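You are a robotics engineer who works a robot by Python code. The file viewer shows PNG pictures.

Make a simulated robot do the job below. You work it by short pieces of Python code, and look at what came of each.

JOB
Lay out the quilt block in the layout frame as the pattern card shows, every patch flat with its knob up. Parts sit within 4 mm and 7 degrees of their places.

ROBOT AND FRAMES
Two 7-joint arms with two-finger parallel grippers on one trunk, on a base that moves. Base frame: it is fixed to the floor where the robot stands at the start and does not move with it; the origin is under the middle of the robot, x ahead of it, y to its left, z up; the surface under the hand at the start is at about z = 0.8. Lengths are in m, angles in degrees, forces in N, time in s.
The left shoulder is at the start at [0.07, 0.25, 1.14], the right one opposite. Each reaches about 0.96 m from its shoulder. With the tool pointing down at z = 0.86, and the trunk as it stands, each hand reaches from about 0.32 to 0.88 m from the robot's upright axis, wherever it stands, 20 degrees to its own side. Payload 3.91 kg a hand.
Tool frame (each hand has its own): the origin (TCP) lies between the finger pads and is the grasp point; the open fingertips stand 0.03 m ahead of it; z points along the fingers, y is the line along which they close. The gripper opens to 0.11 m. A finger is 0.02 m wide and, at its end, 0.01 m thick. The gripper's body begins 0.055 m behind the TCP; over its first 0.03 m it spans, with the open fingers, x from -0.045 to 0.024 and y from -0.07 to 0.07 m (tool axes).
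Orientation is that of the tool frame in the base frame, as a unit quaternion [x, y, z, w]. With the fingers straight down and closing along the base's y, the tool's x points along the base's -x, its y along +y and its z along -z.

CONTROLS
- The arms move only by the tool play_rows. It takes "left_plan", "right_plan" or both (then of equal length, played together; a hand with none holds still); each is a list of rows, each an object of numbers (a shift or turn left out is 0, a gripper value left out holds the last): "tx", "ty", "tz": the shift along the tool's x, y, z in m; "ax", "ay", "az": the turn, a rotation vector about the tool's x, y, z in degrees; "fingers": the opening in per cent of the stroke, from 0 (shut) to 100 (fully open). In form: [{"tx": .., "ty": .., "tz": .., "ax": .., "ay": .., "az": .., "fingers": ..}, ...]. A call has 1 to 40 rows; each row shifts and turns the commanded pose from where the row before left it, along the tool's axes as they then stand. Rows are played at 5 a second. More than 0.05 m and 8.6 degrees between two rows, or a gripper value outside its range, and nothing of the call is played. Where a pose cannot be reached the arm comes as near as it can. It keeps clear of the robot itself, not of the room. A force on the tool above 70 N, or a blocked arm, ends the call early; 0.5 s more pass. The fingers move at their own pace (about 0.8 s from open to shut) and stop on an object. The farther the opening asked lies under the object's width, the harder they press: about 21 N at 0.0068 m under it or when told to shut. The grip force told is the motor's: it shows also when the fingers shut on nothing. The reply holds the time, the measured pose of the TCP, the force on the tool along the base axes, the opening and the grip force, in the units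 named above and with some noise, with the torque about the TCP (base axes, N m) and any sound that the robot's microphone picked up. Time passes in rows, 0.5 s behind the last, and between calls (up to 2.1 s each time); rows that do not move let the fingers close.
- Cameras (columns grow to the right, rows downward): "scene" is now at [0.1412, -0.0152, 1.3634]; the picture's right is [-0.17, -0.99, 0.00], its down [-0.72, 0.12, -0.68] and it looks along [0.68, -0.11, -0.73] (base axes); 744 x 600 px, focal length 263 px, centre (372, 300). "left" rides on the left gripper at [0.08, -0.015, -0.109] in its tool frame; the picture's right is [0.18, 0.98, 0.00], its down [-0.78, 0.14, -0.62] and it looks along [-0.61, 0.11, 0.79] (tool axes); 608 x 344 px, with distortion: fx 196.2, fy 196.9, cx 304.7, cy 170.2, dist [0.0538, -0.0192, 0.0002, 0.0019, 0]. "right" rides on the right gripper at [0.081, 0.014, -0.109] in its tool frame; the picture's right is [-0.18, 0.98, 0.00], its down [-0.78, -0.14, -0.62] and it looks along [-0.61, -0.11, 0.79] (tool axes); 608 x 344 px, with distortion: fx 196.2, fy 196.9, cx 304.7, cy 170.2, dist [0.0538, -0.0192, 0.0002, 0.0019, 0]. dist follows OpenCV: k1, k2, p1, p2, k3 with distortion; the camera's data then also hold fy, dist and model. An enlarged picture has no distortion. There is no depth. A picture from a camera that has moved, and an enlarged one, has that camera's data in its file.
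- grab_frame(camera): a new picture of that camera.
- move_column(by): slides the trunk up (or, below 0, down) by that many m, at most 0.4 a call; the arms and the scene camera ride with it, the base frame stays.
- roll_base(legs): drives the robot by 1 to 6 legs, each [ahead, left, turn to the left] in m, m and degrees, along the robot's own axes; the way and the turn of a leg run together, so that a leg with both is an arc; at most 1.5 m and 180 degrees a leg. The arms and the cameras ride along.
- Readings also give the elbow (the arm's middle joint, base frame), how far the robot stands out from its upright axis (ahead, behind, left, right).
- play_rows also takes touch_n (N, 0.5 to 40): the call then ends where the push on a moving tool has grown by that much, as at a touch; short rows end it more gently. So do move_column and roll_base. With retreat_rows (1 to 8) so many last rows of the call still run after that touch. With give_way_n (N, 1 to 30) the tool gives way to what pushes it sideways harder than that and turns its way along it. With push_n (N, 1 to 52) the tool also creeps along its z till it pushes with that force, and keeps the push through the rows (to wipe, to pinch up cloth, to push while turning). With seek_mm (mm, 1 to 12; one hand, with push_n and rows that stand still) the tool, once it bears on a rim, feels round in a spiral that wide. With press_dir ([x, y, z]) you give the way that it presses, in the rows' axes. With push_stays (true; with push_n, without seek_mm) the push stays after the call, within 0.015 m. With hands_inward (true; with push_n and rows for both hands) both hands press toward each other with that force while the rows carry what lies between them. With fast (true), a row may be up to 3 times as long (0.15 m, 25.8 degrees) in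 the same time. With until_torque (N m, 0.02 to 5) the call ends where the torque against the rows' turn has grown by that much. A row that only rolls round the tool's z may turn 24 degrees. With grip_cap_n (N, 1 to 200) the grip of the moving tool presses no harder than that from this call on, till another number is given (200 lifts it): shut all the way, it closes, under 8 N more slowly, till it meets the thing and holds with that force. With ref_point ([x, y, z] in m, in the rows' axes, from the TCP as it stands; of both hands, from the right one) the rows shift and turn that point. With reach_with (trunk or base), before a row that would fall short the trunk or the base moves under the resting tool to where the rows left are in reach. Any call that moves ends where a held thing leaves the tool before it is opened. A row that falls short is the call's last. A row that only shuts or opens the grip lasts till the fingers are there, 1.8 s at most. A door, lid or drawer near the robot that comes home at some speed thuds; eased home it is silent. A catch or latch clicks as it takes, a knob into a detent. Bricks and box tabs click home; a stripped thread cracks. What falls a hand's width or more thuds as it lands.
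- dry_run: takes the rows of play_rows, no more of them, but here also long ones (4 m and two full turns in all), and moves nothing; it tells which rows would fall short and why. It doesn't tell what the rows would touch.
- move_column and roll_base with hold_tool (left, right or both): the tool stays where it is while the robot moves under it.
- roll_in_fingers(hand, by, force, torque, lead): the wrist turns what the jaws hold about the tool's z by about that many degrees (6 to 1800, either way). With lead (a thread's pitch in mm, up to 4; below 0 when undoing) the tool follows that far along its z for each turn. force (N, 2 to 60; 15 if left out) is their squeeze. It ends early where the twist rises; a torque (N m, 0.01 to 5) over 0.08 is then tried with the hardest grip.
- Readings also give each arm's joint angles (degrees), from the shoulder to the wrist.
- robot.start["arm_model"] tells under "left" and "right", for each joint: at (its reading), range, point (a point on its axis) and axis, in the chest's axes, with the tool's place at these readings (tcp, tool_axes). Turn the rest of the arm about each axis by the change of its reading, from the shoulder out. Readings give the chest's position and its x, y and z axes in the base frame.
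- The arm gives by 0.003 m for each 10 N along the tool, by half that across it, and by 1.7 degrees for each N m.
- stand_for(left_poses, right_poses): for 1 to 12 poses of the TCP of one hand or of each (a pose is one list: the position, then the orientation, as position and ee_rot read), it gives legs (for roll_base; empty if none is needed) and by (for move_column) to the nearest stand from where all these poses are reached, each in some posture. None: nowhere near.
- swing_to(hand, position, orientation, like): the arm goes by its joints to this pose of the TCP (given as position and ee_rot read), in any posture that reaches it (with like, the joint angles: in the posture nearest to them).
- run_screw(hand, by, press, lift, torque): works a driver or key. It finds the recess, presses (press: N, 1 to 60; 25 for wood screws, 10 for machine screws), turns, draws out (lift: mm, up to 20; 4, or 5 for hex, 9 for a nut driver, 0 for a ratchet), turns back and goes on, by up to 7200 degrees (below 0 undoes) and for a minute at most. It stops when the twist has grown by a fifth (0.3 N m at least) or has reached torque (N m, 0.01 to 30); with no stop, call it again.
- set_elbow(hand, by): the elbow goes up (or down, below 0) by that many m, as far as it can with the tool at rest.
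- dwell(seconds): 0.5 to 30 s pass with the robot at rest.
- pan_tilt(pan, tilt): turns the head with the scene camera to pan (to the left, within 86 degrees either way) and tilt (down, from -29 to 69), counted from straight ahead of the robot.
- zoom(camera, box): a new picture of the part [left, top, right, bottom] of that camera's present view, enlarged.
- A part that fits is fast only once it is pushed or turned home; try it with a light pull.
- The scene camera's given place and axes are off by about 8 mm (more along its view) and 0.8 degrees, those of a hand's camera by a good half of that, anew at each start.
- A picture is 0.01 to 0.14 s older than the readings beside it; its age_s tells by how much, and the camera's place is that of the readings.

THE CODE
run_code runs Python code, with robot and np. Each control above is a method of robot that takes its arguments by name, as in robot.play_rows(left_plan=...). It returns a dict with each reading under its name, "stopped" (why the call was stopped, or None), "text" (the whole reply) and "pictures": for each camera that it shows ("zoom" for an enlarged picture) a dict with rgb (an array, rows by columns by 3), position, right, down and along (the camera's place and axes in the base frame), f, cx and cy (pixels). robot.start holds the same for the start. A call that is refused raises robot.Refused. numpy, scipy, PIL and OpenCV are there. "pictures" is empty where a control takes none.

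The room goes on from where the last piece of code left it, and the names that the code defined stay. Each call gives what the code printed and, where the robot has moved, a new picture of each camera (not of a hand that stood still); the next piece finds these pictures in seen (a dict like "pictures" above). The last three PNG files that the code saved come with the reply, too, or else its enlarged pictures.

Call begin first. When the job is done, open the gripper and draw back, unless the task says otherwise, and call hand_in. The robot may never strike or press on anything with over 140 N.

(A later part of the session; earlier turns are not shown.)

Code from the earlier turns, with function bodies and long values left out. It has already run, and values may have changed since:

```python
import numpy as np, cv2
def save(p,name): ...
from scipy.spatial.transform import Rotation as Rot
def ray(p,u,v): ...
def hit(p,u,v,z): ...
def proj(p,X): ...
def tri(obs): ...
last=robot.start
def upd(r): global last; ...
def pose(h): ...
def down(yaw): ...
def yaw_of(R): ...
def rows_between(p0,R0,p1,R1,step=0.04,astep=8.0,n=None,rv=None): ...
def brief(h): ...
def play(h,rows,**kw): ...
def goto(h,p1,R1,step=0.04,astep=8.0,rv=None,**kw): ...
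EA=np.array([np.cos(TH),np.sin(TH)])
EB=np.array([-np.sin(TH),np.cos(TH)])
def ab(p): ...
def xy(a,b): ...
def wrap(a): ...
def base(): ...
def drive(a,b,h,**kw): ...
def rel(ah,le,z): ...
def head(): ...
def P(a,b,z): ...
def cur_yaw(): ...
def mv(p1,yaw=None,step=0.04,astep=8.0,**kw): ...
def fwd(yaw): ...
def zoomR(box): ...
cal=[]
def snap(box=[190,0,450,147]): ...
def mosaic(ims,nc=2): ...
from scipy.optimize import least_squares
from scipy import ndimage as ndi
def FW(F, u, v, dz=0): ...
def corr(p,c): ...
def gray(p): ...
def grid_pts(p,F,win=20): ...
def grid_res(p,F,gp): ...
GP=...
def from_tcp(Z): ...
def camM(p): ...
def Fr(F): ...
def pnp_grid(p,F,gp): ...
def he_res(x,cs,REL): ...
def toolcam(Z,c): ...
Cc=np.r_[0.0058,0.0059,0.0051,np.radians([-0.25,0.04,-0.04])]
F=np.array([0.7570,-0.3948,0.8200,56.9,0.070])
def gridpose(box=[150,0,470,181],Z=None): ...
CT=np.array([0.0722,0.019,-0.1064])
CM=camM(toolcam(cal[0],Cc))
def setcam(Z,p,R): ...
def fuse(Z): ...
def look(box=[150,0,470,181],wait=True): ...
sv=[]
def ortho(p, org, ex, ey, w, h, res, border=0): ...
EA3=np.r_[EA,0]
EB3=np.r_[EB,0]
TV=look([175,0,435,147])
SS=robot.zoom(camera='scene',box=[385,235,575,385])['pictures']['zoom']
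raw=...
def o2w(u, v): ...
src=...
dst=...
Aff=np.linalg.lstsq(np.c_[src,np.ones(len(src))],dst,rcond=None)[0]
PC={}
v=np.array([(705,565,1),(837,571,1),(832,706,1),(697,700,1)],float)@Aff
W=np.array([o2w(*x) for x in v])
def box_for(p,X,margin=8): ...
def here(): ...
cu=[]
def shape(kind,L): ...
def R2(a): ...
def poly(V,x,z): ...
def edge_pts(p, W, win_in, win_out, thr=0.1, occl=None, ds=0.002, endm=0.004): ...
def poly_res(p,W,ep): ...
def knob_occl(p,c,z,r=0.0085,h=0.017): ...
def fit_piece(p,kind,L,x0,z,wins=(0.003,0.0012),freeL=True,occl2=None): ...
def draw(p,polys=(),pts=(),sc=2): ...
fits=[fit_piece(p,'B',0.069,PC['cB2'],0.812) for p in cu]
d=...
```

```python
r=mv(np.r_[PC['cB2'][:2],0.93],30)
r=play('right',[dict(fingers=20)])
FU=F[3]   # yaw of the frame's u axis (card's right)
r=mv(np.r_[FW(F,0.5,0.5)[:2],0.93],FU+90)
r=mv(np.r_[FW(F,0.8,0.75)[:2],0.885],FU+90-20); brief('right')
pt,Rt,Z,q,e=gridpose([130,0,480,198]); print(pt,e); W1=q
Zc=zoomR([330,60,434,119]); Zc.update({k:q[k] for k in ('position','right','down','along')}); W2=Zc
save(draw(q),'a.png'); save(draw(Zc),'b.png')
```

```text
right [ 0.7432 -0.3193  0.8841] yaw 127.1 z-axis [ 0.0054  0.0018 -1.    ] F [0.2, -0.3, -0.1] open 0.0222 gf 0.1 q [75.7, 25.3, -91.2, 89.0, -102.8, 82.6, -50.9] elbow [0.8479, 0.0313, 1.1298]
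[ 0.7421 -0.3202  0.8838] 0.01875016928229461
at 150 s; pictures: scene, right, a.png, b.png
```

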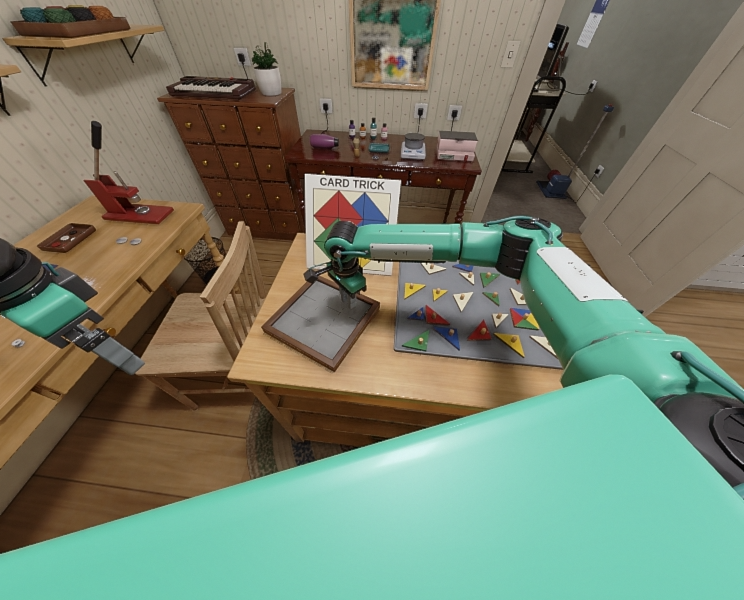

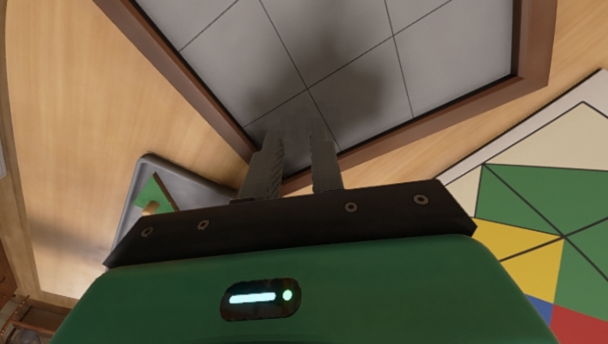

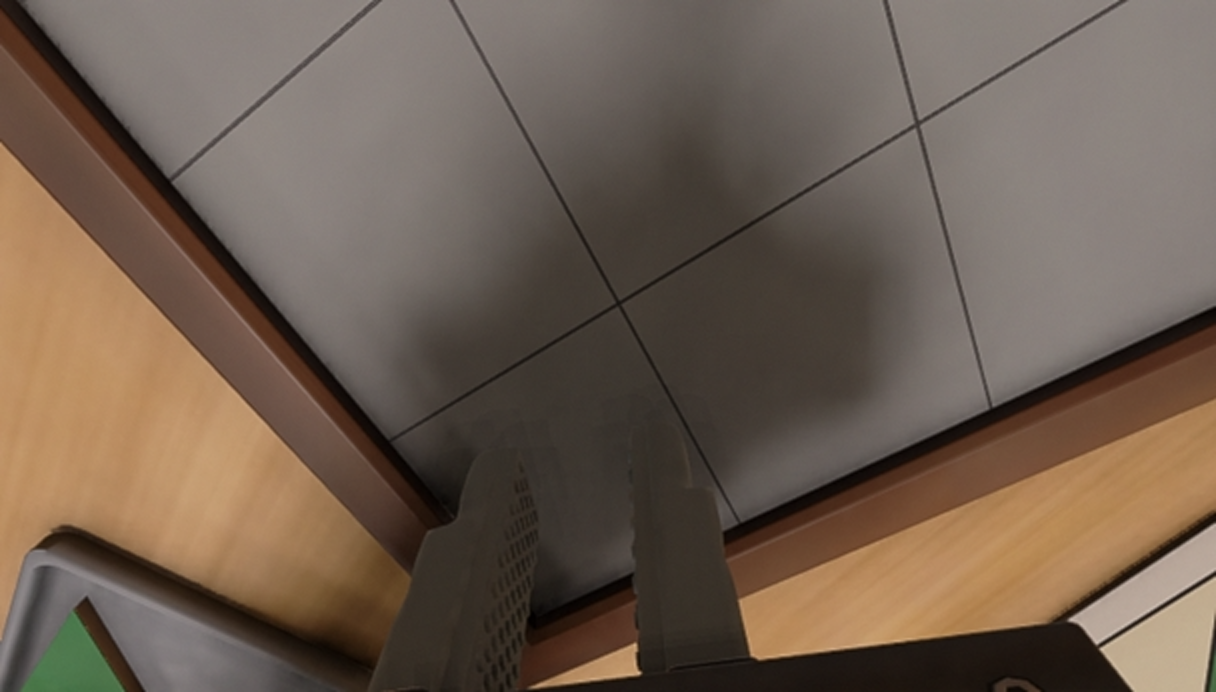

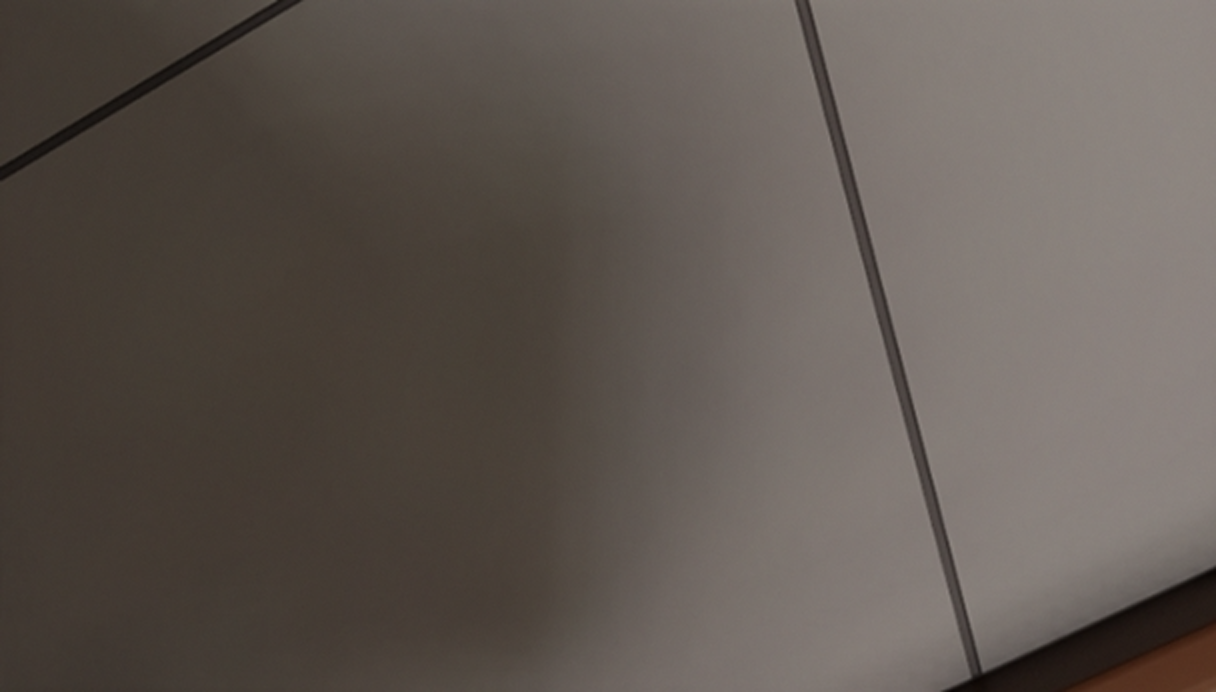

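```python
Q=[pnp_grid(corr(p,Cc),F,gp) for p,gp in zip(cal,GP)]+[W1]
strips=[];data=[]
for iv,q in enumerate(Q):
    for k in range(4):
        n=np.r_[R2(F[3]+90*k)@[1,0],0]; t=np.r_[R2(F[3]+90*k)@[0,1],0]
        rr=np.arange(0.100,0.140,0.0001); tt=np.arange(-0.09,0.09,0.002)
        X=F[:3]+rr[None,:,None]*n+tt[:,None,None]*t; uv=proj(q,X.reshape(-1,3)).reshape(len(tt),len(rr),2).astype(np.float32)
        ok=(uv[...,0].min(1)>2)&(uv[...,0].max(1)<605)&(uv[...,1].min(1)>2)&(uv[...,1].max(1)<342)
        if ok.sum()<12: continue
        im=cv2.remap(q['rgb'],uv[ok][...,0],uv[ok][...,1],cv2.INTER_CUBIC).astype(float); pr=np.median(im,0)
        c=(q['position']-F[:3])@n; H=q['position'][2]-F[2]; g=np.linalg.norm(ndi.gaussian_filter1d(pr,2,axis=0,order=1),axis=1)
        pk=[i for i in range(1,len(g)-1) if g[i]>g[i-1] and g[i]>=g[i+1] and g[i]>0.9]
        print(iv,k,'tan %.3f'%((0.105-c)/H),(rr[pk]*1000).round(1)); data.append((c,H,rr[pk]))
        strips.append(((0.105-c)/H,np.repeat(np.repeat(pr[None],30,0),3,1).astype(np.uint8)))
strips.sort(key=lambda s:s[0]); save(np.vstack([s[1] for s in strips]),'a.png')
```

```text
0 1 tan 0.501 [105.5 106.7 109.1 113.5 114.6 128.  129.  130.2]
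0 2 tan 0.567 [105.6 106.8 108.7 109.8 113.8 115.4 126.3 128.7 129.6 130.2 131.2 131.8]
0 3 tan 0.259 [105.5 106.4 107.6 110.  111.5 126.  126.8 127.6]
1 2 tan 0.674 [101.4 103.7 104.5 105.5 106.6 110.8 114.8 116.4 130.4 131.4 132.5 138.4 138.8 139.6]
2 2 tan 0.454 [105.4 106.3 109.2 110.1 112.5 113.  114.1 128.  128.9 129.7]
3 0 tan 0.570 [102.9 105.6 106.9 108.4 109.6 114.2 115.4 128.7 129.8 131. ]
3 1 tan 0.576 [101.6 103.  104.3 105.6 107.  109.6 114.2 115.6 120. ]
3 2 tan 0.162 [101.6 102.5 103.4 105.4 107.  109.8 110.5 111.2 113.9 124.9 125.8 126.6 127.6 128.6]
4 1 tan 0.443 [102.9 103.8 105.5 106.5 107.4 108.8 113.3 114.1 128.  128.9 129.7]
5 0 tan 0.630 []
5 1 tan 0.182 [101.2 101.8 102.5 103.8 105.5 107.2 110.8 111.7 125.2 126.  126.8]
5 3 tan 0.576 [104.2 105.5 106.7 109.5 113.9 115.2 128.6 129.8 131. ]
6 0 tan 0.537 [101.9 103.2 105.7 109.4 113.5 114.4 128.2 128.8 129.5 138.7]
7 0 tan 0.274 [103.1 105.5 106.5 107.7 111.7 126.1 126.9 127.8]
7 2 tan 0.509 [105.3 109.3 128.1 129.1 130.3]
8 0 tan 0.545 [101.8 102.6 103.3 105.7 106.6 109.4 114.4 115.3 129.2 130.2 131.1]
8 1 tan 0.654 [103.2 104.2 105.7 106.7 110.3 115.  116.4 129.9 131.2 132.4]
at 150 s; pictures: a.png
```

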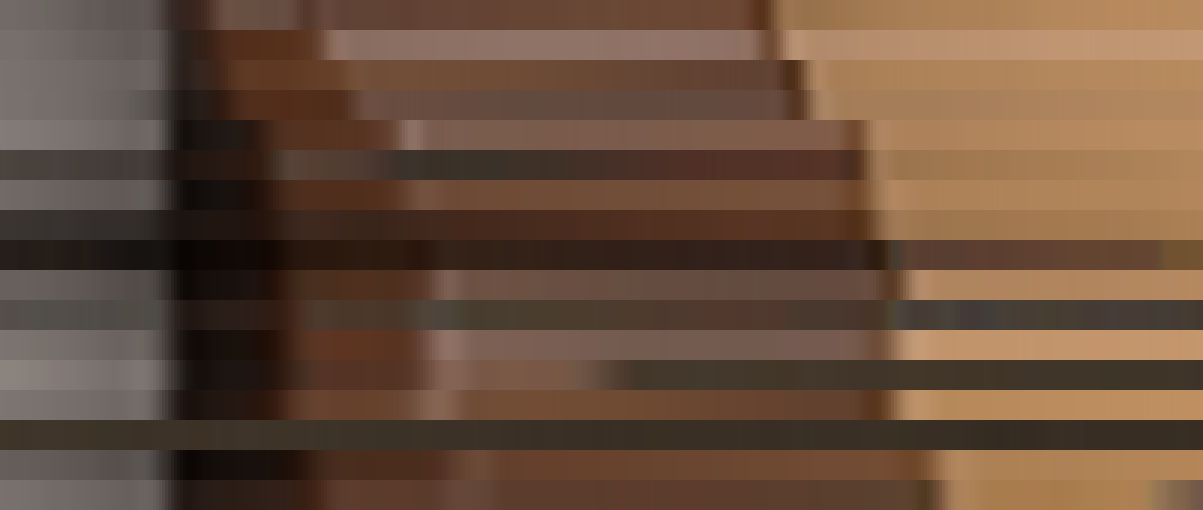

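```python
# targets: card coords (0..3), right angle first
T={
'cTL':('c','B',[(0,3),(1,3),(0,2)]),'cTR':('c','B',[(3,3),(2,3),(3,2)]),'cBL':('c','B',[(0,0),(1,0),(0,1)]),'cBR':('c','B',[(3,0),(2,0),(3,1)]),
'cT':('c','S',[(1.5,2.5),(1,3),(2,3)]),'cL':('c','S',[(.5,1.5),(0,2),(0,1)]),'cR':('c','S',[(2.5,1.5),(3,2),(3,1)]),'cBo':('c','S',[(1.5,.5),(1,0),(2,0)]),
'rTL':('r','B',[(1,2),(0,2),(1,3)]),'rT':('r','B',[(1,2),(1,3),(2,2)]),'rL':('r','S',[(.5,1.5),(0,2),(1,2)]),
'bTR':('b','B',[(2,2),(2,3),(3,2)]),'bR':('b','B',[(2,2),(3,2),(2,1)]),'bT':('b','S',[(1.5,2.5),(2,3),(2,2)]),
'yBR':('y','B',[(2,1),(3,1),(2,0)]),'yBo':('y','B',[(2,1),(1,1),(2,0)]),'yR':('y','S',[(2.5,1.5),(2,1),(3,1)]),
'gBL':('g','B',[(1,1),(0,1),(1,0)]),'gL':('g','B',[(1,1),(0,1),(1,2)]),'gBo':('g','S',[(1.5,.5),(1,1),(1,0)])}
KO=np.sqrt(2)/3-(np.sqrt(2)-1)   # centroid to incentre, in leg lengths
TG={}
for k,(c,kind,v) in T.items():
    v=(np.array(v,float)-1.5)*0.07; d=(v[1]+v[2])/2-v[0]; Ln=np.linalg.norm(v[1]-v[0]); d/=np.linalg.norm(d)
    TG[k]=np.r_[v.mean(0)-KO*Ln*d,np.degrees(np.arctan2(d[1],d[0]))]    # knob place in frame coords, direction
TG['sq']=np.array([0,0,90.]); T['sq']=('q','Q',None)
# from here on a patch's pose is (knob x, knob y, direction)
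def shape(kind,L):
    if kind=='Q': return np.array([[1,-1],[1,1],[-1,1],[-1,-1]])*L/2
    return (np.array([[-np.sqrt(2)/3,0],[np.sqrt(2)/6,-1/np.sqrt(2)],[np.sqrt(2)/6,1/np.sqrt(2)]])+[KO,0])*L
LL={'B':0.0685,'S':0.048,'Q':0.069}
KN={}
for k,x in PC.items():
    kind='Q' if k=='sq' else k[1]
    KN[k]=np.r_[x[:2]-(0 if kind=='Q' else KO*LL[kind])*fwd(x[2])[:2],x[2]]
im=np.full((660,660,3),255,np.uint8); col=dict(c=(235,225,190),r=(180,30,30),b=(40,70,170),y=(220,180,20),g=(40,130,50),q=(128,128,128))
for k,x in TG.items():
    W=poly(shape(T[k][1],LL[T[k][1]]),x,0)[:,:2]; cv2.fillPoly(im,[np.round(W*[3000,-3000]+330).astype(np.int32)],col[T[k][0]]); cv2.circle(im,tuple(np.round(x[:2]*[3000,-3000]+330).astype(int).tolist()),19,(120,80,40),-1)
save(im,'plan.png')
def toolview(Z): return setcam(Z,np.zeros(3),down(0))     # x forward, y left, z up, TCP at the origin
def finger_hulls(o):
    Hs=[]
    for s in (1,-1):
        for (z0,z1,t0,t1,w) in [(-0.0305,-0.008,0.011,0.012,0.0115),(-0.013,0.06,0.0165,0.024,0.0125)]:
            Hs.append(np.array([[x,s*y,z] for z,t in ((z0,t0),(z1,t1)) for x in (-w,w) for y in (o/2-0.001,o/2+t)]))
    Hs.append(np.array([[x,y,z] for x in (-0.021,0.03) for y in (-0.075,0.075) for z in (0.054,0.06)]))
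    return Hs
def hand_mask(Z,o):
    tv=toolview(Z); m=np.zeros(Z['rgb'].shape[:2],np.uint8)
    for Hh in finger_hulls(o):
        cv2.fillConvexPoly(m,cv2.convexHull(np.round(np.clip(proj(tv,Hh),-5000,5000)).astype(np.int32)),1)
    return cv2.dilate(m,np.ones((5,5),np.uint8))
def mask_occl(p,m):
    def f(X):
        u,v=np.round(proj(p,X)[0]).astype(int)
        return not(0<=u<m.shape[1] and 0<=v<m.shape[0]) or m[v,u]>0
    return f
BOXH=[212,62,382,158]
def choose(src,tg,prefs=(180,0)):
    best=None
    for de in range(0,360,5):
        cost=min(abs(wrap(de-p))+3*i for i,p in enumerate(prefs))
        yp=[y for y in KN[src][2]-de+360*np.arange(-2,3) if -95<=y<=180]
        yt=[y for y in TG[tg][2]+F[3]-de+360*np.arange(-2,3) if -70<=y<=230]
        if yp and yt:
            c=cost+abs(yp[0]-yt[0])*0.01
            if best is None or c<best[0]: best=(c,de,yp[0],yt[0])
    return best[1:]
de,yp,yt=choose('cB2','cTL'); print(de,yp,yt)
r=mv(np.r_[pose('right')[0][:2],0.93]); r=play('right',[dict(fingers=24)])
r=mv(np.r_[KN['cB2'][:2],0.93],yp); r=mv(np.r_[KN['cB2'][:2],0.870],yp); brief('right')
Z=look(BOXH); m=hand_mask(Z,last['right_opening'])
f=fit_piece(Z,'B',0.0685,KN['cB2'],0.813,wins=(0.004,0.0012),occl2=mask_occl(Z,m)); print(f['x'],f['n'],f['rms'])
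Zm=dict(Z); Zm['rgb']=Z['rgb'].copy(); Zm['rgb'][...,2]+=m*50
save(draw(Zm,[poly(shape('B',f['x'][3]),f['x'],0.813)],f['ep'][:,1:]),'a.png')
```

```text
0 50.789602012134985 11.899999999999999
right [0.705  0.0377 0.8705] yaw 51.1 z-axis [-0.0045  0.0001 -1.    ] F [0.6, 0.5, 0.3] open 0.0263 gf 0.0 q [69.5, 64.3, -86.4, 94.0, -100.4, 75.6, -8.7] elbow [0.9876, 0.264, 1.1574]
[ 0.7057  0.0371 51.5039  0.0688] [16, 14, 28] 0.010577354066521952
at 156 s; pictures: scene, right, plan.png, a.png
```

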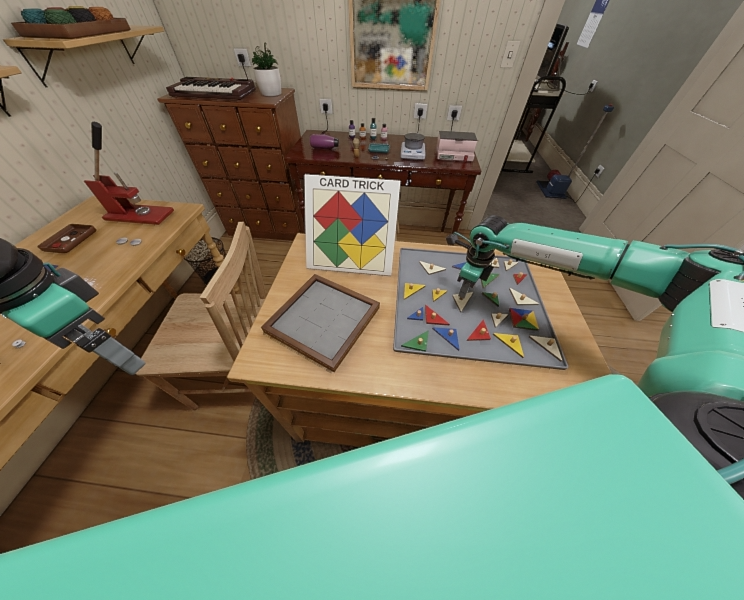

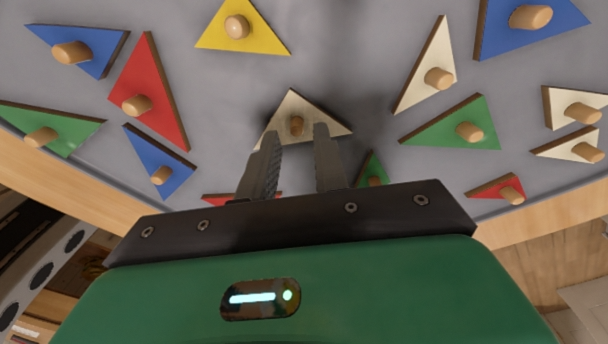

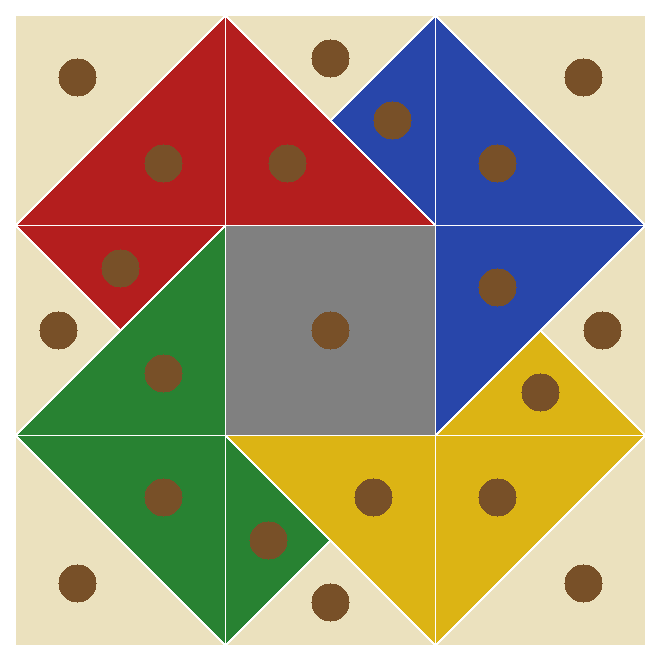

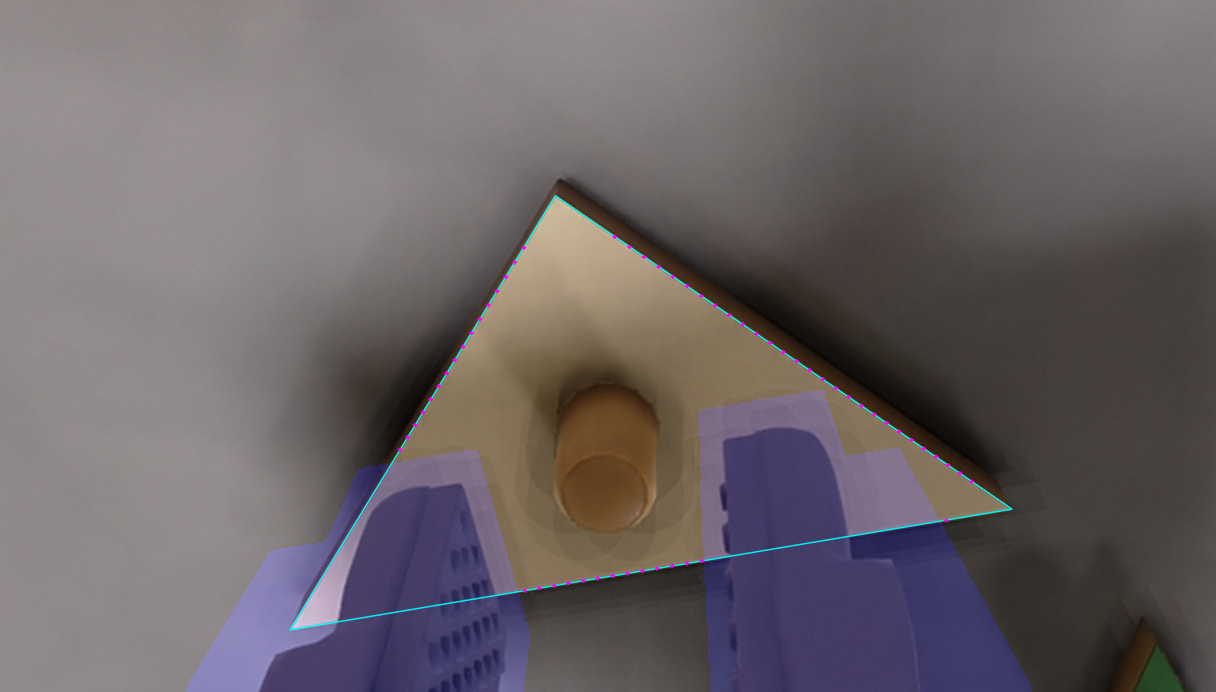

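```python
def shift(d,dyaw=0,n=1,**kw):
    # d in the tool view (x forward, y left, z up)
    d=np.array(d,float); rows=[]
    for i in range(n):
        e=R2(-dyaw*i/n)@d[:2]/n
        rows.append(dict(tx=float(-e[0]),ty=float(e[1]),tz=float(-d[2]/n),az=float(-dyaw/n)))
    return play('right',rows,**kw)
def see_piece(kind,x0,z,wins=(0.003,0.0012),freeL=True,Z=None):
    if Z is None: Z=look(BOXH)
    tv=toolview(Z); m=hand_mask(Z,last['right_opening'])
    f=fit_piece(tv,kind,LL[kind],np.array(x0,float),z,wins=wins,freeL=freeL,occl2=mask_occl(tv,m)); f['tv']=tv; f['z']=z; f['kind']=kind; return f
def show(f): return draw(f['tv'],[poly(shape(f['kind'],f['x'][3]),f['x'],f['z'])],f['ep'][:,1:])
f=see_piece('B',[0,0,0],0.813-Z['p'][2],Z=Z); print(f['x'])
r=shift([f['x'][0],f['x'][1],0],f['x'][2])
r=shift([0,0,-0.018],n=4)
r=shift([0,0,-0.014],n=14,touch_n=2.0); brief('right')
f=see_piece('B',[0,0,0],-0.03); print(f['x']*[1000,1000,1,1000],f['n'],f['rms'],f['tv']['tcp']); brief('right'); save(show(f),'a.png')
```

```text
[ 0.0004 -0.001   0.471   0.0689]
STOPPED: stopped in row 10 (right hand): the force on the tool changed by as much as was asked; the commanded pose now lies on the row's line, as far along as the tool got
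right [0.7054 0.0384 0.8446] yaw 51.7 z-axis [-0.0027  0.0009 -1.    ] F [0.1, 0.4, -0.7] open 0.0263 gf 0.1 q [67.2, 63.3, -87.0, 92.3, -101.5, 73.0, -9.5] elbow [0.9847, 0.2595, 1.1464]
[-0.7507 -0.39   -0.0652 68.5624] [8, 2, 12] 0.035772585374862234 [0.7054 0.0384 0.8446]
right [0.7054 0.0384 0.8446] yaw 51.7 z-axis [-0.0027  0.0009 -1.    ] F [0.3, 0.1, 0.0] open 0.0263 gf 0.1 q [67.2, 63.3, -87.0, 92.4, -101.5, 73.0, -9.5] elbow [0.9847, 0.2595, 1.1464]
at 161 s; pictures: scene, right, a.png
```

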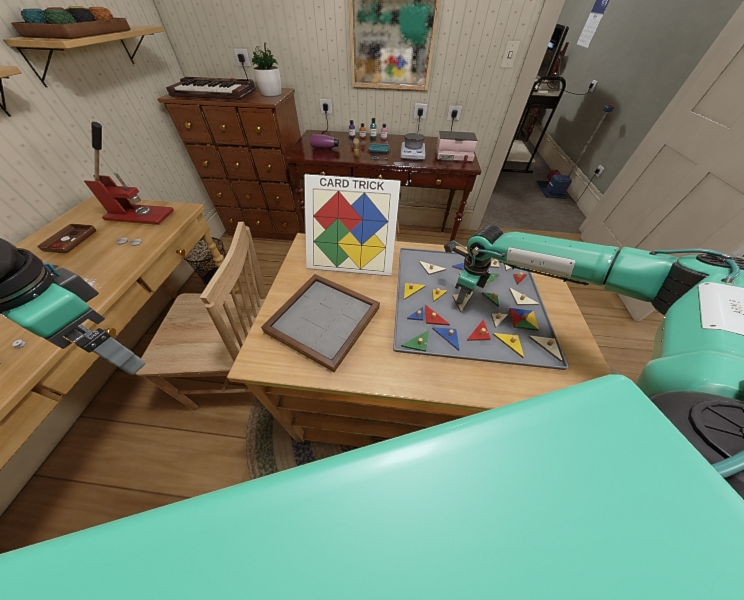

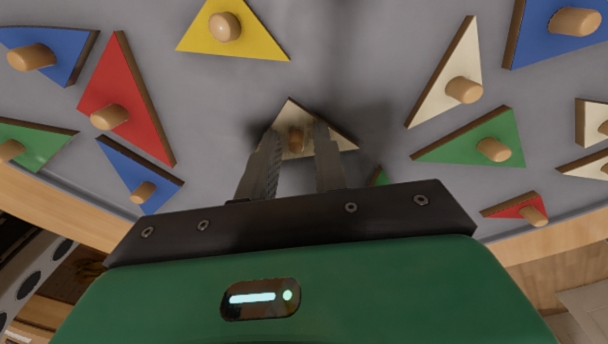

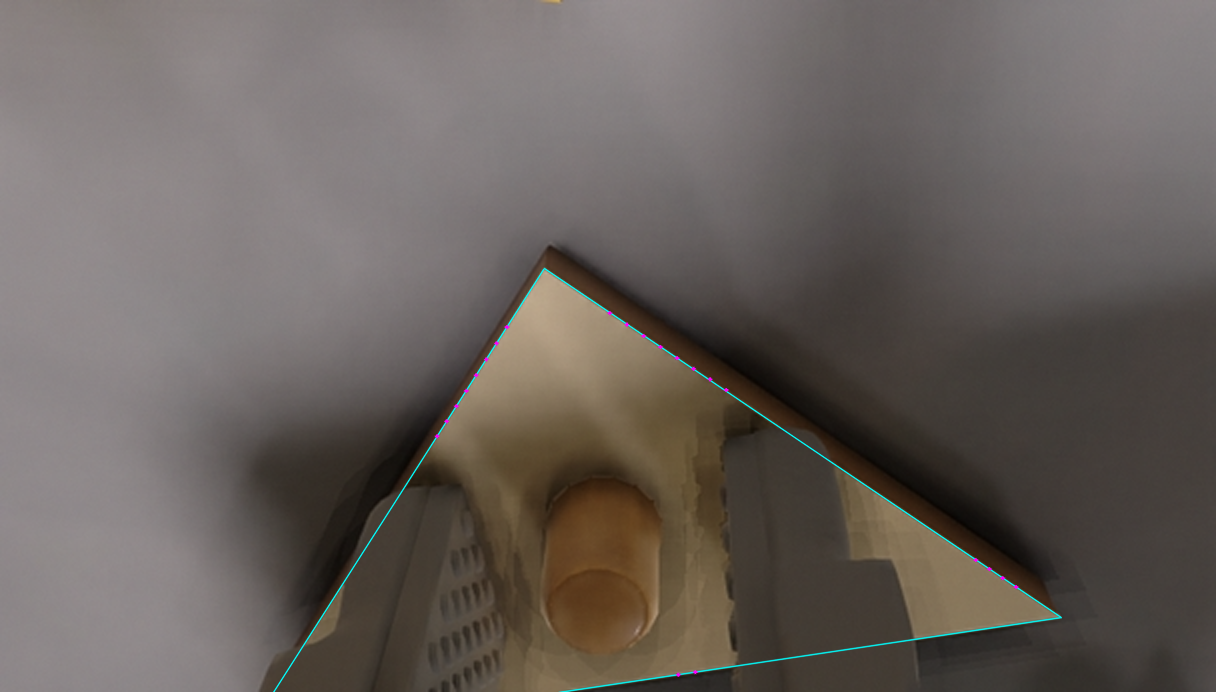

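```python
LL={'B':0.06863,'S':0.04813,'Q':0.0692}; ZT=0.814
BOXH=[212,80,382,176]
r=shift([-0.0007,-0.0004,0.0035])
f0=see_piece('B',[0,0,0],-0.0335); print('before',f0['x']*[1000,1000,1,1000],f0['n'],f0['rms'])
r=play('right',[dict(fingers=0)]); brief('right')
f1=see_piece('B',[0,0,0],-0.0335); print('gripped',f1['x']*[1000,1000,1,1000],f1['n'],f1['rms'])
r=shift([0,0,0.06],n=4); brief('right')
f2=see_piece('B',[0,0,0],-0.0335); print('lifted',f2['x']*[1000,1000,1,1000],f2['n'],f2['rms'])
save(mosaic([show(f1),show(f2)],1),'a.png')
```

```text
before [ 0.1856  0.4271 -0.0555 68.6069] [9, 7, 13] 0.027102841754140718
right [0.7037 0.0367 0.8464] yaw 51.7 z-axis [ 0.  0. -1.] F [-0.4, -0.5, -0.6] open 0.0108 gf 20.6 q [67.5, 63.3, -86.8, 92.6, -101.4, 73.4, -9.3] elbow [0.9835, 0.2616, 1.152]
gripped [ 0.1769 -0.1116 -0.0015 68.6505] [11, 6, 27] 0.015526549006376178
right [0.7044 0.0376 0.9082] yaw 51.7 z-axis [ 0.  0. -1.] F [0.0, -0.2, -1.1] open 0.0108 gf 20.6 q [71.6, 65.5, -84.0, 96.0, -99.0, 80.0, -9.0] elbow [0.9902, 0.2678, 1.1671]
lifted [ 0.1264  0.0099 -0.0199 68.7773] [9, 6, 27] 0.05216457987334311
at 165 s; pictures: scene, right, a.png
```

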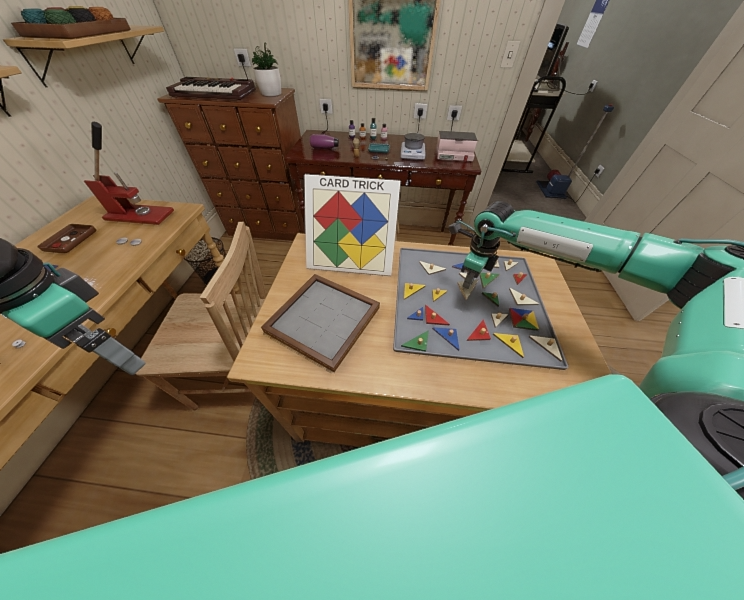

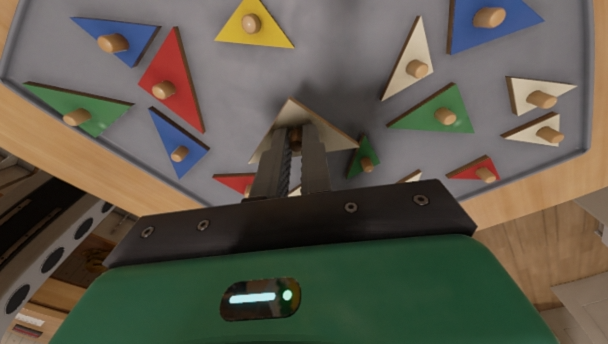

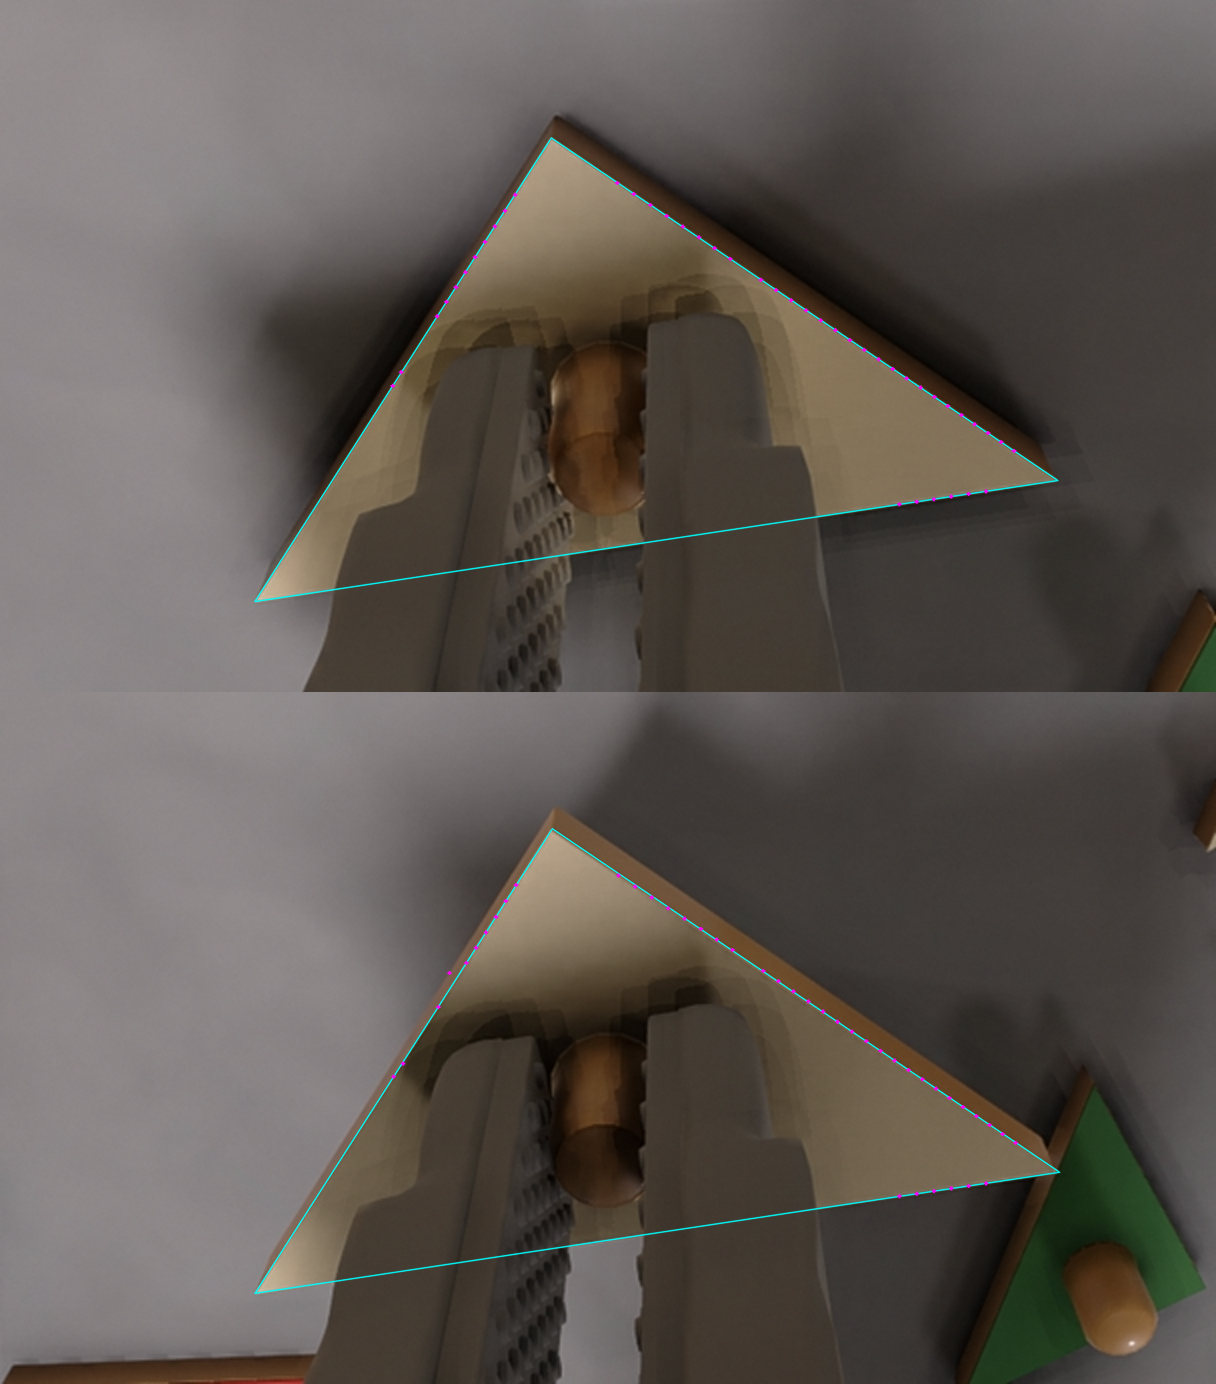

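```python
TH_P=0.0065; RIM=[0.1233,0.0088]; placed={}
def toframe(Z):
    Rz=Rot.from_euler('z',-F[3],degrees=True); return Rz.apply(Z['p']-F[:3]),Rz*Z['R']
TILES=[[90,0,310,124],[300,0,520,124],[90,84,310,208],[300,84,520,208]]
def hull_fill(m,p,X):
    c=(X-p['position'])@p['along']
    if c.min()<0.01: return
    cv2.fillConvexPoly(m,cv2.convexHull(np.round(np.clip(proj(p,X),-8000,8000)).astype(np.int32)),1)
def prism(V,x,z0,z1): return np.vstack([poly(V,x,z0),poly(V,x,z1)])
CIRC=np.array([[np.cos(a),np.sin(a)] for a in np.linspace(0,2*np.pi,12,endpoint=False)])
def ridge_pts(p,A,B,n,win,oc):
    if '_D' not in p:
        G1=ndi.gaussian_filter(np.log(gray(p)+5),0.9); p['_D']=ndi.median_filter(G1,11)-G1
    D=p['_D']; out=[]; Ln=np.linalg.norm(B-A); d=(B-A)/Ln
    for t in np.arange(0.004,Ln-0.004,0.003):
        if min(abs(t-0.070),abs(t-0.140))<0.005+win: continue
        X=A+t*d
        if oc(X) or oc(X+n*win) or oc(X-n*win): continue
        u0,uo,ud=proj(p,np.array([X,X+n*win,X+d*0.001])); dd=(ud-u0)/np.linalg.norm(ud-u0); nn=np.array([dd[1],-dd[0]]); w=abs((uo-u0)@nn)+2
        s=np.arange(-w,w,0.25); Qq=u0+s[:,None]*nn
        if Qq[:,0].min()<4 or Qq[:,1].min()<4 or Qq[:,0].max()>D.shape[1]-5 or Qq[:,1].max()>D.shape[0]-5: continue
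        pr=sum(ndi.map_coordinates(D,(Qq+j*dd)[:,::-1].T,order=1) for j in (-2,0,2))/3; i=pr.argmax()
        if pr[i]<0.08 or i<7 or i>len(s)-8: continue
        ww=np.clip(pr[i-7:i+8]-0.3*pr[i],0,None); out.append(u0+(ww@s[i-7:i+8]/ww.sum())*nn)
    return np.array(out).reshape(-1,2)
def mocc(p,m):
    o=p['position']; M=np.stack([p['right'],p['down'],p['along']]); H,W=m.shape
    def f(X):
        c=M@(X-o)
        if c[2]<0.02: return True
        u=int(p['f']*c[0]/c[2]+p['cx']+.5); v=int(p['f']*c[1]/c[2]+p['cy']+.5)
        return not(0<=u<W and 0<=v<H) or m[v,u]>0
    return f
def norm_uv(p,uv): return np.c_[(uv[:,0]-p['cx'])/p['f'],(uv[:,1]-p['cy'])/p['f'],np.ones(len(uv))]
def rim_pts(p,win,oc):
    # outer rim edge: going inward from the bright table
    W=poly(shape('Q',2*RIM[0]),np.zeros(3),RIM[1]); out=[]
    if '_G' not in p: p['_G']=ndi.gaussian_filter(p['rgb'].astype(np.float32).sum(2),0.7)
    G=p['_G']
    for k in range(4):
        a,b=W[k],W[(k+1)%4]; d=(b-a)/np.linalg.norm(b-a); n=np.array([d[1],-d[0],0])
        for t in np.arange(0.008,2*RIM[0]-0.008,0.003):
            X=a+t*d
            if oc(X) or oc(X+n*win) or oc(X-n*win): continue
            u0,uo,ud=proj(p,np.array([X,X+n*win,X+d*0.001])); dd=(ud-u0)/np.linalg.norm(ud-u0); nn=np.array([dd[1],-dd[0]])
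            if nn@(uo-u0)<0: nn=-nn
            w=(uo-u0)@nn+3; s=np.arange(-w,w,0.25); Qq=u0+s[:,None]*nn
            if Qq[:,0].min()<2 or Qq[:,1].min()<2 or Qq[:,0].max()>G.shape[1]-3 or Qq[:,1].max()>G.shape[0]-3: continue
            pr=sum(ndi.map_coordinates(G,(Qq+j*dd)[:,::-1].T,order=1) for j in (-1.5,0,1.5))/3; g=pr[4:]-pr[:-4]; i=g.argmax()
            if g[i]<15 or i<5 or i>len(g)-6: continue
            ww=np.clip(g[i-5:i+6]-0.4*g[i],0,None); out.append([k,*(u0+(ww@s[i-3:i+8]/ww.sum())*nn)])
    return np.array(out).reshape(-1,3),W
def features(tiles,p,R,held,win,opening):
    obs=[]   # (tag, point on line, normal, rays)
    for Z in tiles:
        for key in ('_L','_D','_G'): pass
        Z.update({k:v for k,v in setcam({},p,R).items() if k not in('p','R')})
        if '_hm' not in Z:
            m=hand_mask(Z,opening)
            if held is not None:
                m2=np.zeros_like(m); hull_fill(m2,toolview(Z),prism(shape(held['kind'],LL[held['kind']]+0.003),held['x'],held['z'],held['z']-0.007)); m=m|cv2.dilate(m2,np.ones((5,5),np.uint8))
            Z['_hm']=m
        m=Z['_hm'].copy(); mp=np.zeros_like(m)
        for k,x in placed.items():
            hull_fill(m,Z,prism(CIRC*0.008,x,TH_P,TH_P+0.016)); hull_fill(mp,Z,prism(shape(T[k][1],LL[T[k][1]]+0.004),x,0,TH_P))
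        oc=mocc(Z,m); og=mocc(Z,m|cv2.dilate(mp,np.ones((5,5),np.uint8)))
        for ax in (0,1):
            for val in (-0.035,0.035):
                A=np.array([val,-0.105,0]);B=np.array([val,0.105,0]);n=np.array([1.,0,0])
                if ax: A,B,n=A[[1,0,2]],B[[1,0,2]],n[[1,0,2]]
                uv=ridge_pts(Z,A,B,n,win,og)
                if len(uv): obs.append(('grid',A,n,norm_uv(Z,uv),0))
        ep,W=rim_pts(Z,win,oc)
        for k in range(4):
            if (ep[:,0]==k).any():
                d=W[(k+1)%4]-W[k]; d/=np.linalg.norm(d); obs.append(('rim',W[k],np.array([d[1],-d[0],0]),norm_uv(Z,ep[ep[:,0]==k,1:]),k))
        for name,x in placed.items():
            W=poly(shape(T[name][1],LL[T[name][1]]),x,TH_P)
            if ((W-Z['position'])@Z['along']).min()<0.03: continue
            ep=edge_pts(Z,W,min(win,0.0025),min(win,0.0025)*0.8,occl=oc,ds=0.0025,endm=0.002)
            for k in range(len(W)):
                if (ep[:,0]==k).any():
                    d=W[(k+1)%len(W)]-W[k]; d/=np.linalg.norm(d); obs.append((name,W[k],np.array([d[1],-d[0],0]),norm_uv(Z,ep[ep[:,0]==k,1:]),k))
    return obs
def stack(obs):
    tag=np.concatenate([[o[0]]*len(o[3]) for o in obs]); A=np.concatenate([np.repeat(o[1][None],len(o[3]),0) for o in obs]); N=np.concatenate([np.repeat(o[2][None],len(o[3]),0) for o in obs]); D=np.concatenate([o[3] for o in obs]); K=np.concatenate([[o[4]]*len(o[3]) for o in obs])
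    return tag,A,N,D,K
def hits(p,R,A,D):
    o=p+R.apply(CT); d=D@(R.as_matrix()@CM).T; return o+d*((A[:,2]-o[2])/d[:,2])[:,None]
def locate(held=None,tiles=None,verbose=True,init=None):
    if tiles is None: tiles=[look(TILES[0])]+[look(b,False) for b in TILES[1:]]
    p0,R0=toframe(tiles[0]); p,R=(p0,R0) if init is None else init; x=np.r_[p-p0,(R*R0.inv()).as_rotvec()]
    for win,fss in ((0.0035,(1.0,0.3)),(0.0012,(0.2,0.1))):
        obs=features(tiles,p,R,held,win,last['right_opening']); tag,A,N,D,K=stack(obs)
        def f(x): return np.r_[((hits(p0+x[:3],Rot.from_rotvec(x[3:])*R0,A,D)-A)*N).sum(1)*1000,x[:3]/0.002*0.1,x[3:]/np.radians(0.2)*0.1]
        for fs in fss: s=least_squares(f,x,loss='cauchy',f_scale=fs,x_scale=[1e-3]*3+[5e-3]*3); x=s.x
        p,R=p0+x[:3],Rot.from_rotvec(x[3:])*R0
    e=f(x)[:-6]; inl=abs(e)<0.25
    J=s.jac; cov=np.linalg.inv(J.T@J+1e-9*np.eye(6))*0.1**2
    out=dict(p=p,R=R,yaw=yaw_of(R),e=e,tag=tag,A=A,N=N,D=D,K=K,tiles=tiles,dx=x,inl=inl.mean())
    for Z in tiles: Z.update({k:v for k,v in setcam({},p,R).items() if k not in('p','R')})
    if verbose: print(' loc',(p*1000).round(2),'yaw %.2f'%yaw_of(R),'tilt',np.degrees(R.as_matrix()[:2,2]).round(2),'vs reading',(x[:3]*1000).round(1),np.degrees(x[3:]).round(2),'n',len(e),'inl %.2f rms %.3f'%(inl.mean(),e[inl].std()))
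    return out
def held_in_frame(L,h):
    Rv=L['R']*down(0).inv(); X=L['p']+Rv.apply([h['x'][0],h['x'][1],h['z']]); d=Rv.apply(fwd(h['x'][2])); return np.r_[X[:2],np.degrees(np.arctan2(d[1],d[0])),X[2]-TH_P]
def see_held(kind,x0,z,Z=None):
    f=see_piece(kind,x0,z,wins=(0.0015,0.0008),Z=Z)
    # turn the size into a depth
    s=LL[kind]/f['x'][3]; o=f['tv']['position']; X=o+(np.r_[f['x'][:2],z]-o)*s
    f['xz']=np.r_[X[:2],f['x'][2],X[2]]; return f
def FX(u,v,h): return np.r_[F[:2]+R2(F[3])@[u,v],F[2]+h]
H=dict(kind='B',x=f1['x'][:3].copy(),z=-0.0335)
tg=TG['cTL']
r=mv(np.r_[pose('right')[0][:2],0.92],yp)
r=mv(FX(*tg[:2],0.10),yt)
r=mv(FX(*tg[:2],0.0335+TH_P+0.016),yt); brief('right')
L=locate(H); print(held_in_frame(L,H)*[1000,1000,1,1000],tg*[1000,1000,1])
for t in set(L['tag']): print(t,(L['tag']==t).sum(),np.median(L['e'][L['tag']==t]))
def show_loc(L):
    X=hits(L['p'],L['R'],L['A'],L['D']); ims=[]
    for Z in L['tiles']: ims.append(draw(Z,[],[u for u in proj(Z,X) if abs(u).max()<2000],sc=1))
    return mosaic(ims)
save(show_loc(L),'a.png')
```

```text
right [ 0.639  -0.4213  0.8754] yaw 11.6 z-axis [ 0.0036  0.0044 -1.    ] F [0.4, -0.2, 0.2] open 0.0108 gf 20.9 q [74.1, 3.5, -84.2, 49.9, -105.4, 83.4, 46.4] elbow [0.8526, -0.1171, 1.1133]
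 loc [-86.08  86.31  55.76] yaw -45.54 tilt [ 0.17 -0.08] vs reading [ 0.5  1.8 -0.7] [-0.06  0.07 -0.21] n 84 inl 1.00 rms 0.027
[-85.9367  86.0631 -45.5385  15.7629] [-84.4975  84.4975 -45.    ]
rim 77 -0.0029152910754753902
grid 7 0.009311474321926916
at 170 s; pictures: scene, right, a.png
```

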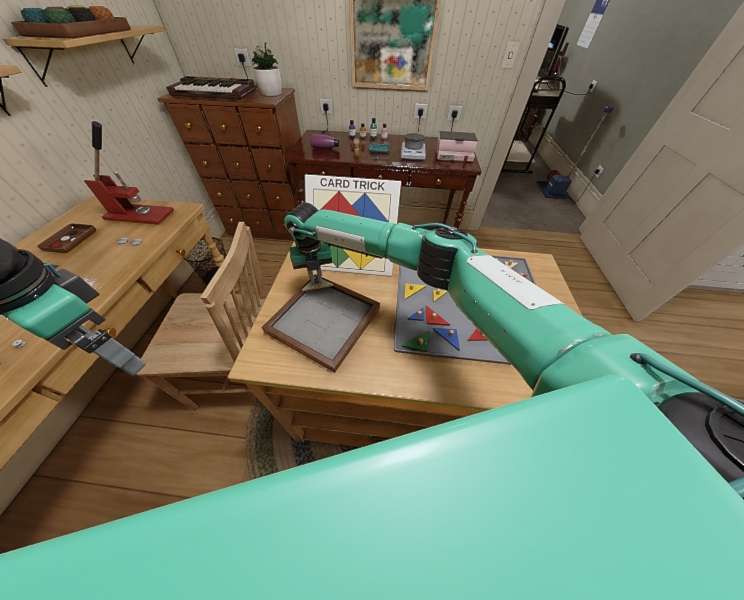

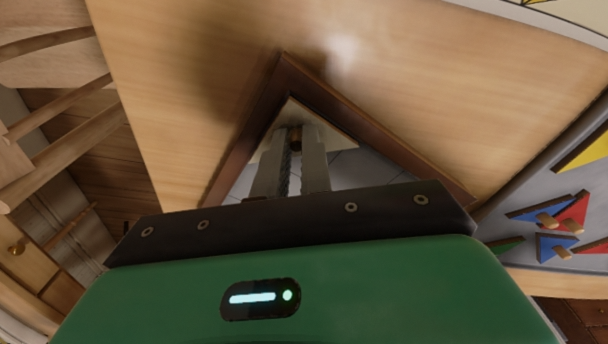

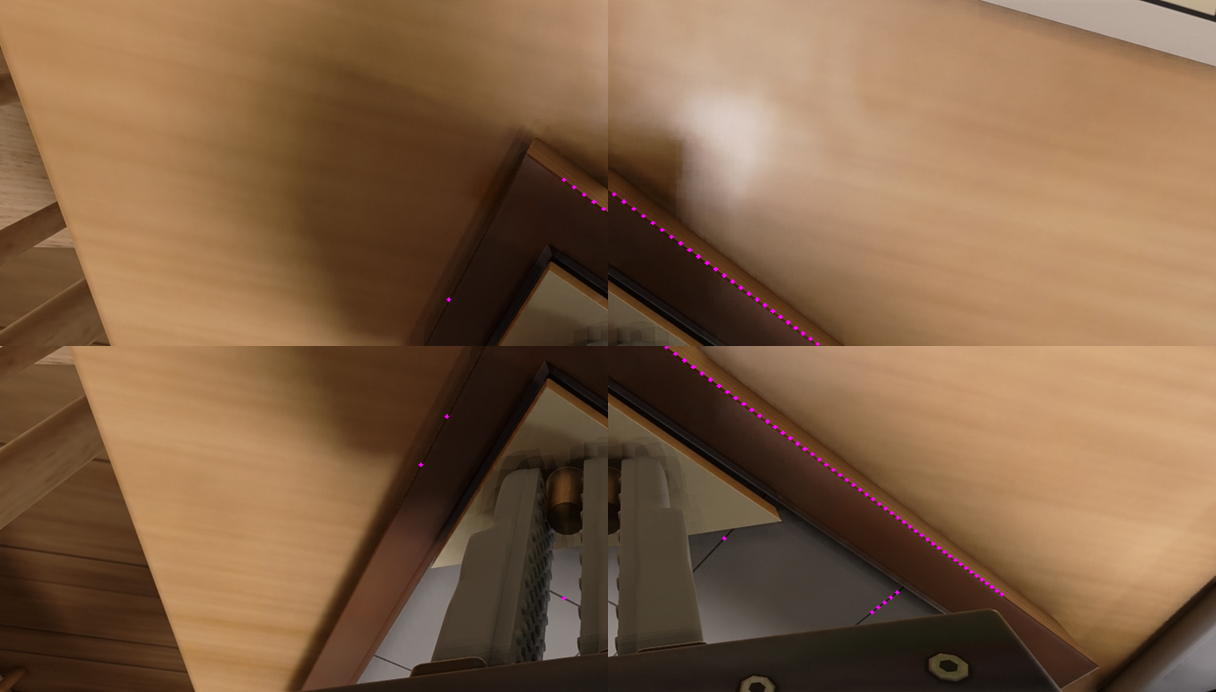

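```python
# refine the rim edge from the calibration views
rows=[]
for q in Q:
    q2=dict(q); p_=Fr(F).T@(q['position']-F[:3]); M_=Fr(F).T@camM(q); q2['position']=p_; q2['right'],q2['down'],q2['along']=M_.T
    q2['tcp']=None; m=hand_mask(q2,0.11 if q is not W1 else 0.022); ep,W=rim_pts(q2,0.002,mocc(q2,m))
    for k,u,v in ep:
        n=np.r_[R2(90*k)@[1,0],0]; d=ray(q2,u,v)[0]; rows.append((p_@n,p_[2],d@n/-d[2]))
rows=np.array(rows); s=least_squares(lambda x:(rows[:,0]+(rows[:,1]-x[1])*rows[:,2]-x[0])*1000,RIM,loss='cauchy',f_scale=0.1); print(s.x,len(rows),np.median(abs(s.fun))); RIM=list(s.x)
r=shift([0,0,0.02],n=2)
r=mv(FX(0,0,0.07),yt)
r=mv(FX(0,0,0.0335+TH_P+0.012),yt)
L=locate(H); print(held_in_frame(L,H)*[1000,1000,1,1000])
for t in set(L['tag']): print(t,(L['tag']==t).sum(),np.median(L['e'][L['tag']==t]))
f=see_held('B',H['x'],H['z']); print('in hand',f['xz']*[1000,1000,1,1000],f['n'],f['rms'])
r=shift([0,0,-0.008],n=2)
r=shift([0,0,-0.008],n=10,touch_n=2.0); brief('right')
L=locate(H); print(held_in_frame(L,H)*[1000,1000,1,1000])
f=see_held('B',H['x'],H['z']); print('in hand',f['xz']*[1000,1000,1,1000],f['n'],f['rms'])
save(show_loc(L),'a.png')
```

```text
[0.1236 0.0094] 518 0.04322352804139035
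 loc [-1.19  1.74 51.97] yaw -44.99 tilt [-0.35  0.1 ] vs reading [-0.3  1.1 -0.7] [ 0.    0.05 -0.14] n 336 inl 0.98 rms 0.041
[ -1.3523   1.5921 -44.9917  11.9739]
rim 136 -0.0010056955888973484
grid 200 0.0016557370211243982
in hand [ -1.2916  -0.2802  -0.0626 -31.3678] [9, 8, 29] 0.017033574485915505
STOPPED: stopped in row 5 (right hand): the force on the tool changed by as much as was asked; the commanded pose now lies on the row's line, as far along as the tool got
right [ 0.7577 -0.3952  0.8597] yaw 12.1 z-axis [-0.0058 -0.0026 -1.    ] F [1.2, 0.3, -0.6] open 0.0108 gf 21.3 q [70.1, 15.2, -86.8, 81.5, -109.1, 84.8, 66.1] elbow [0.8548, -0.0324, 1.0889]
 loc [-0.48  1.67 41.61] yaw -45.00 tilt [-0.31  0.11] vs reading [-0.9  1.9  0.8] [-0.04  0.   -0.24] n 308 inl 0.99 rms 0.041
[ -0.6135   1.53   -44.9997   1.6074]
in hand [ -0.0844   0.0538  -0.114  -33.1218] [13, 6, 29] 0.021596599164036365
at 177 s; pictures: scene, right, a.png
```

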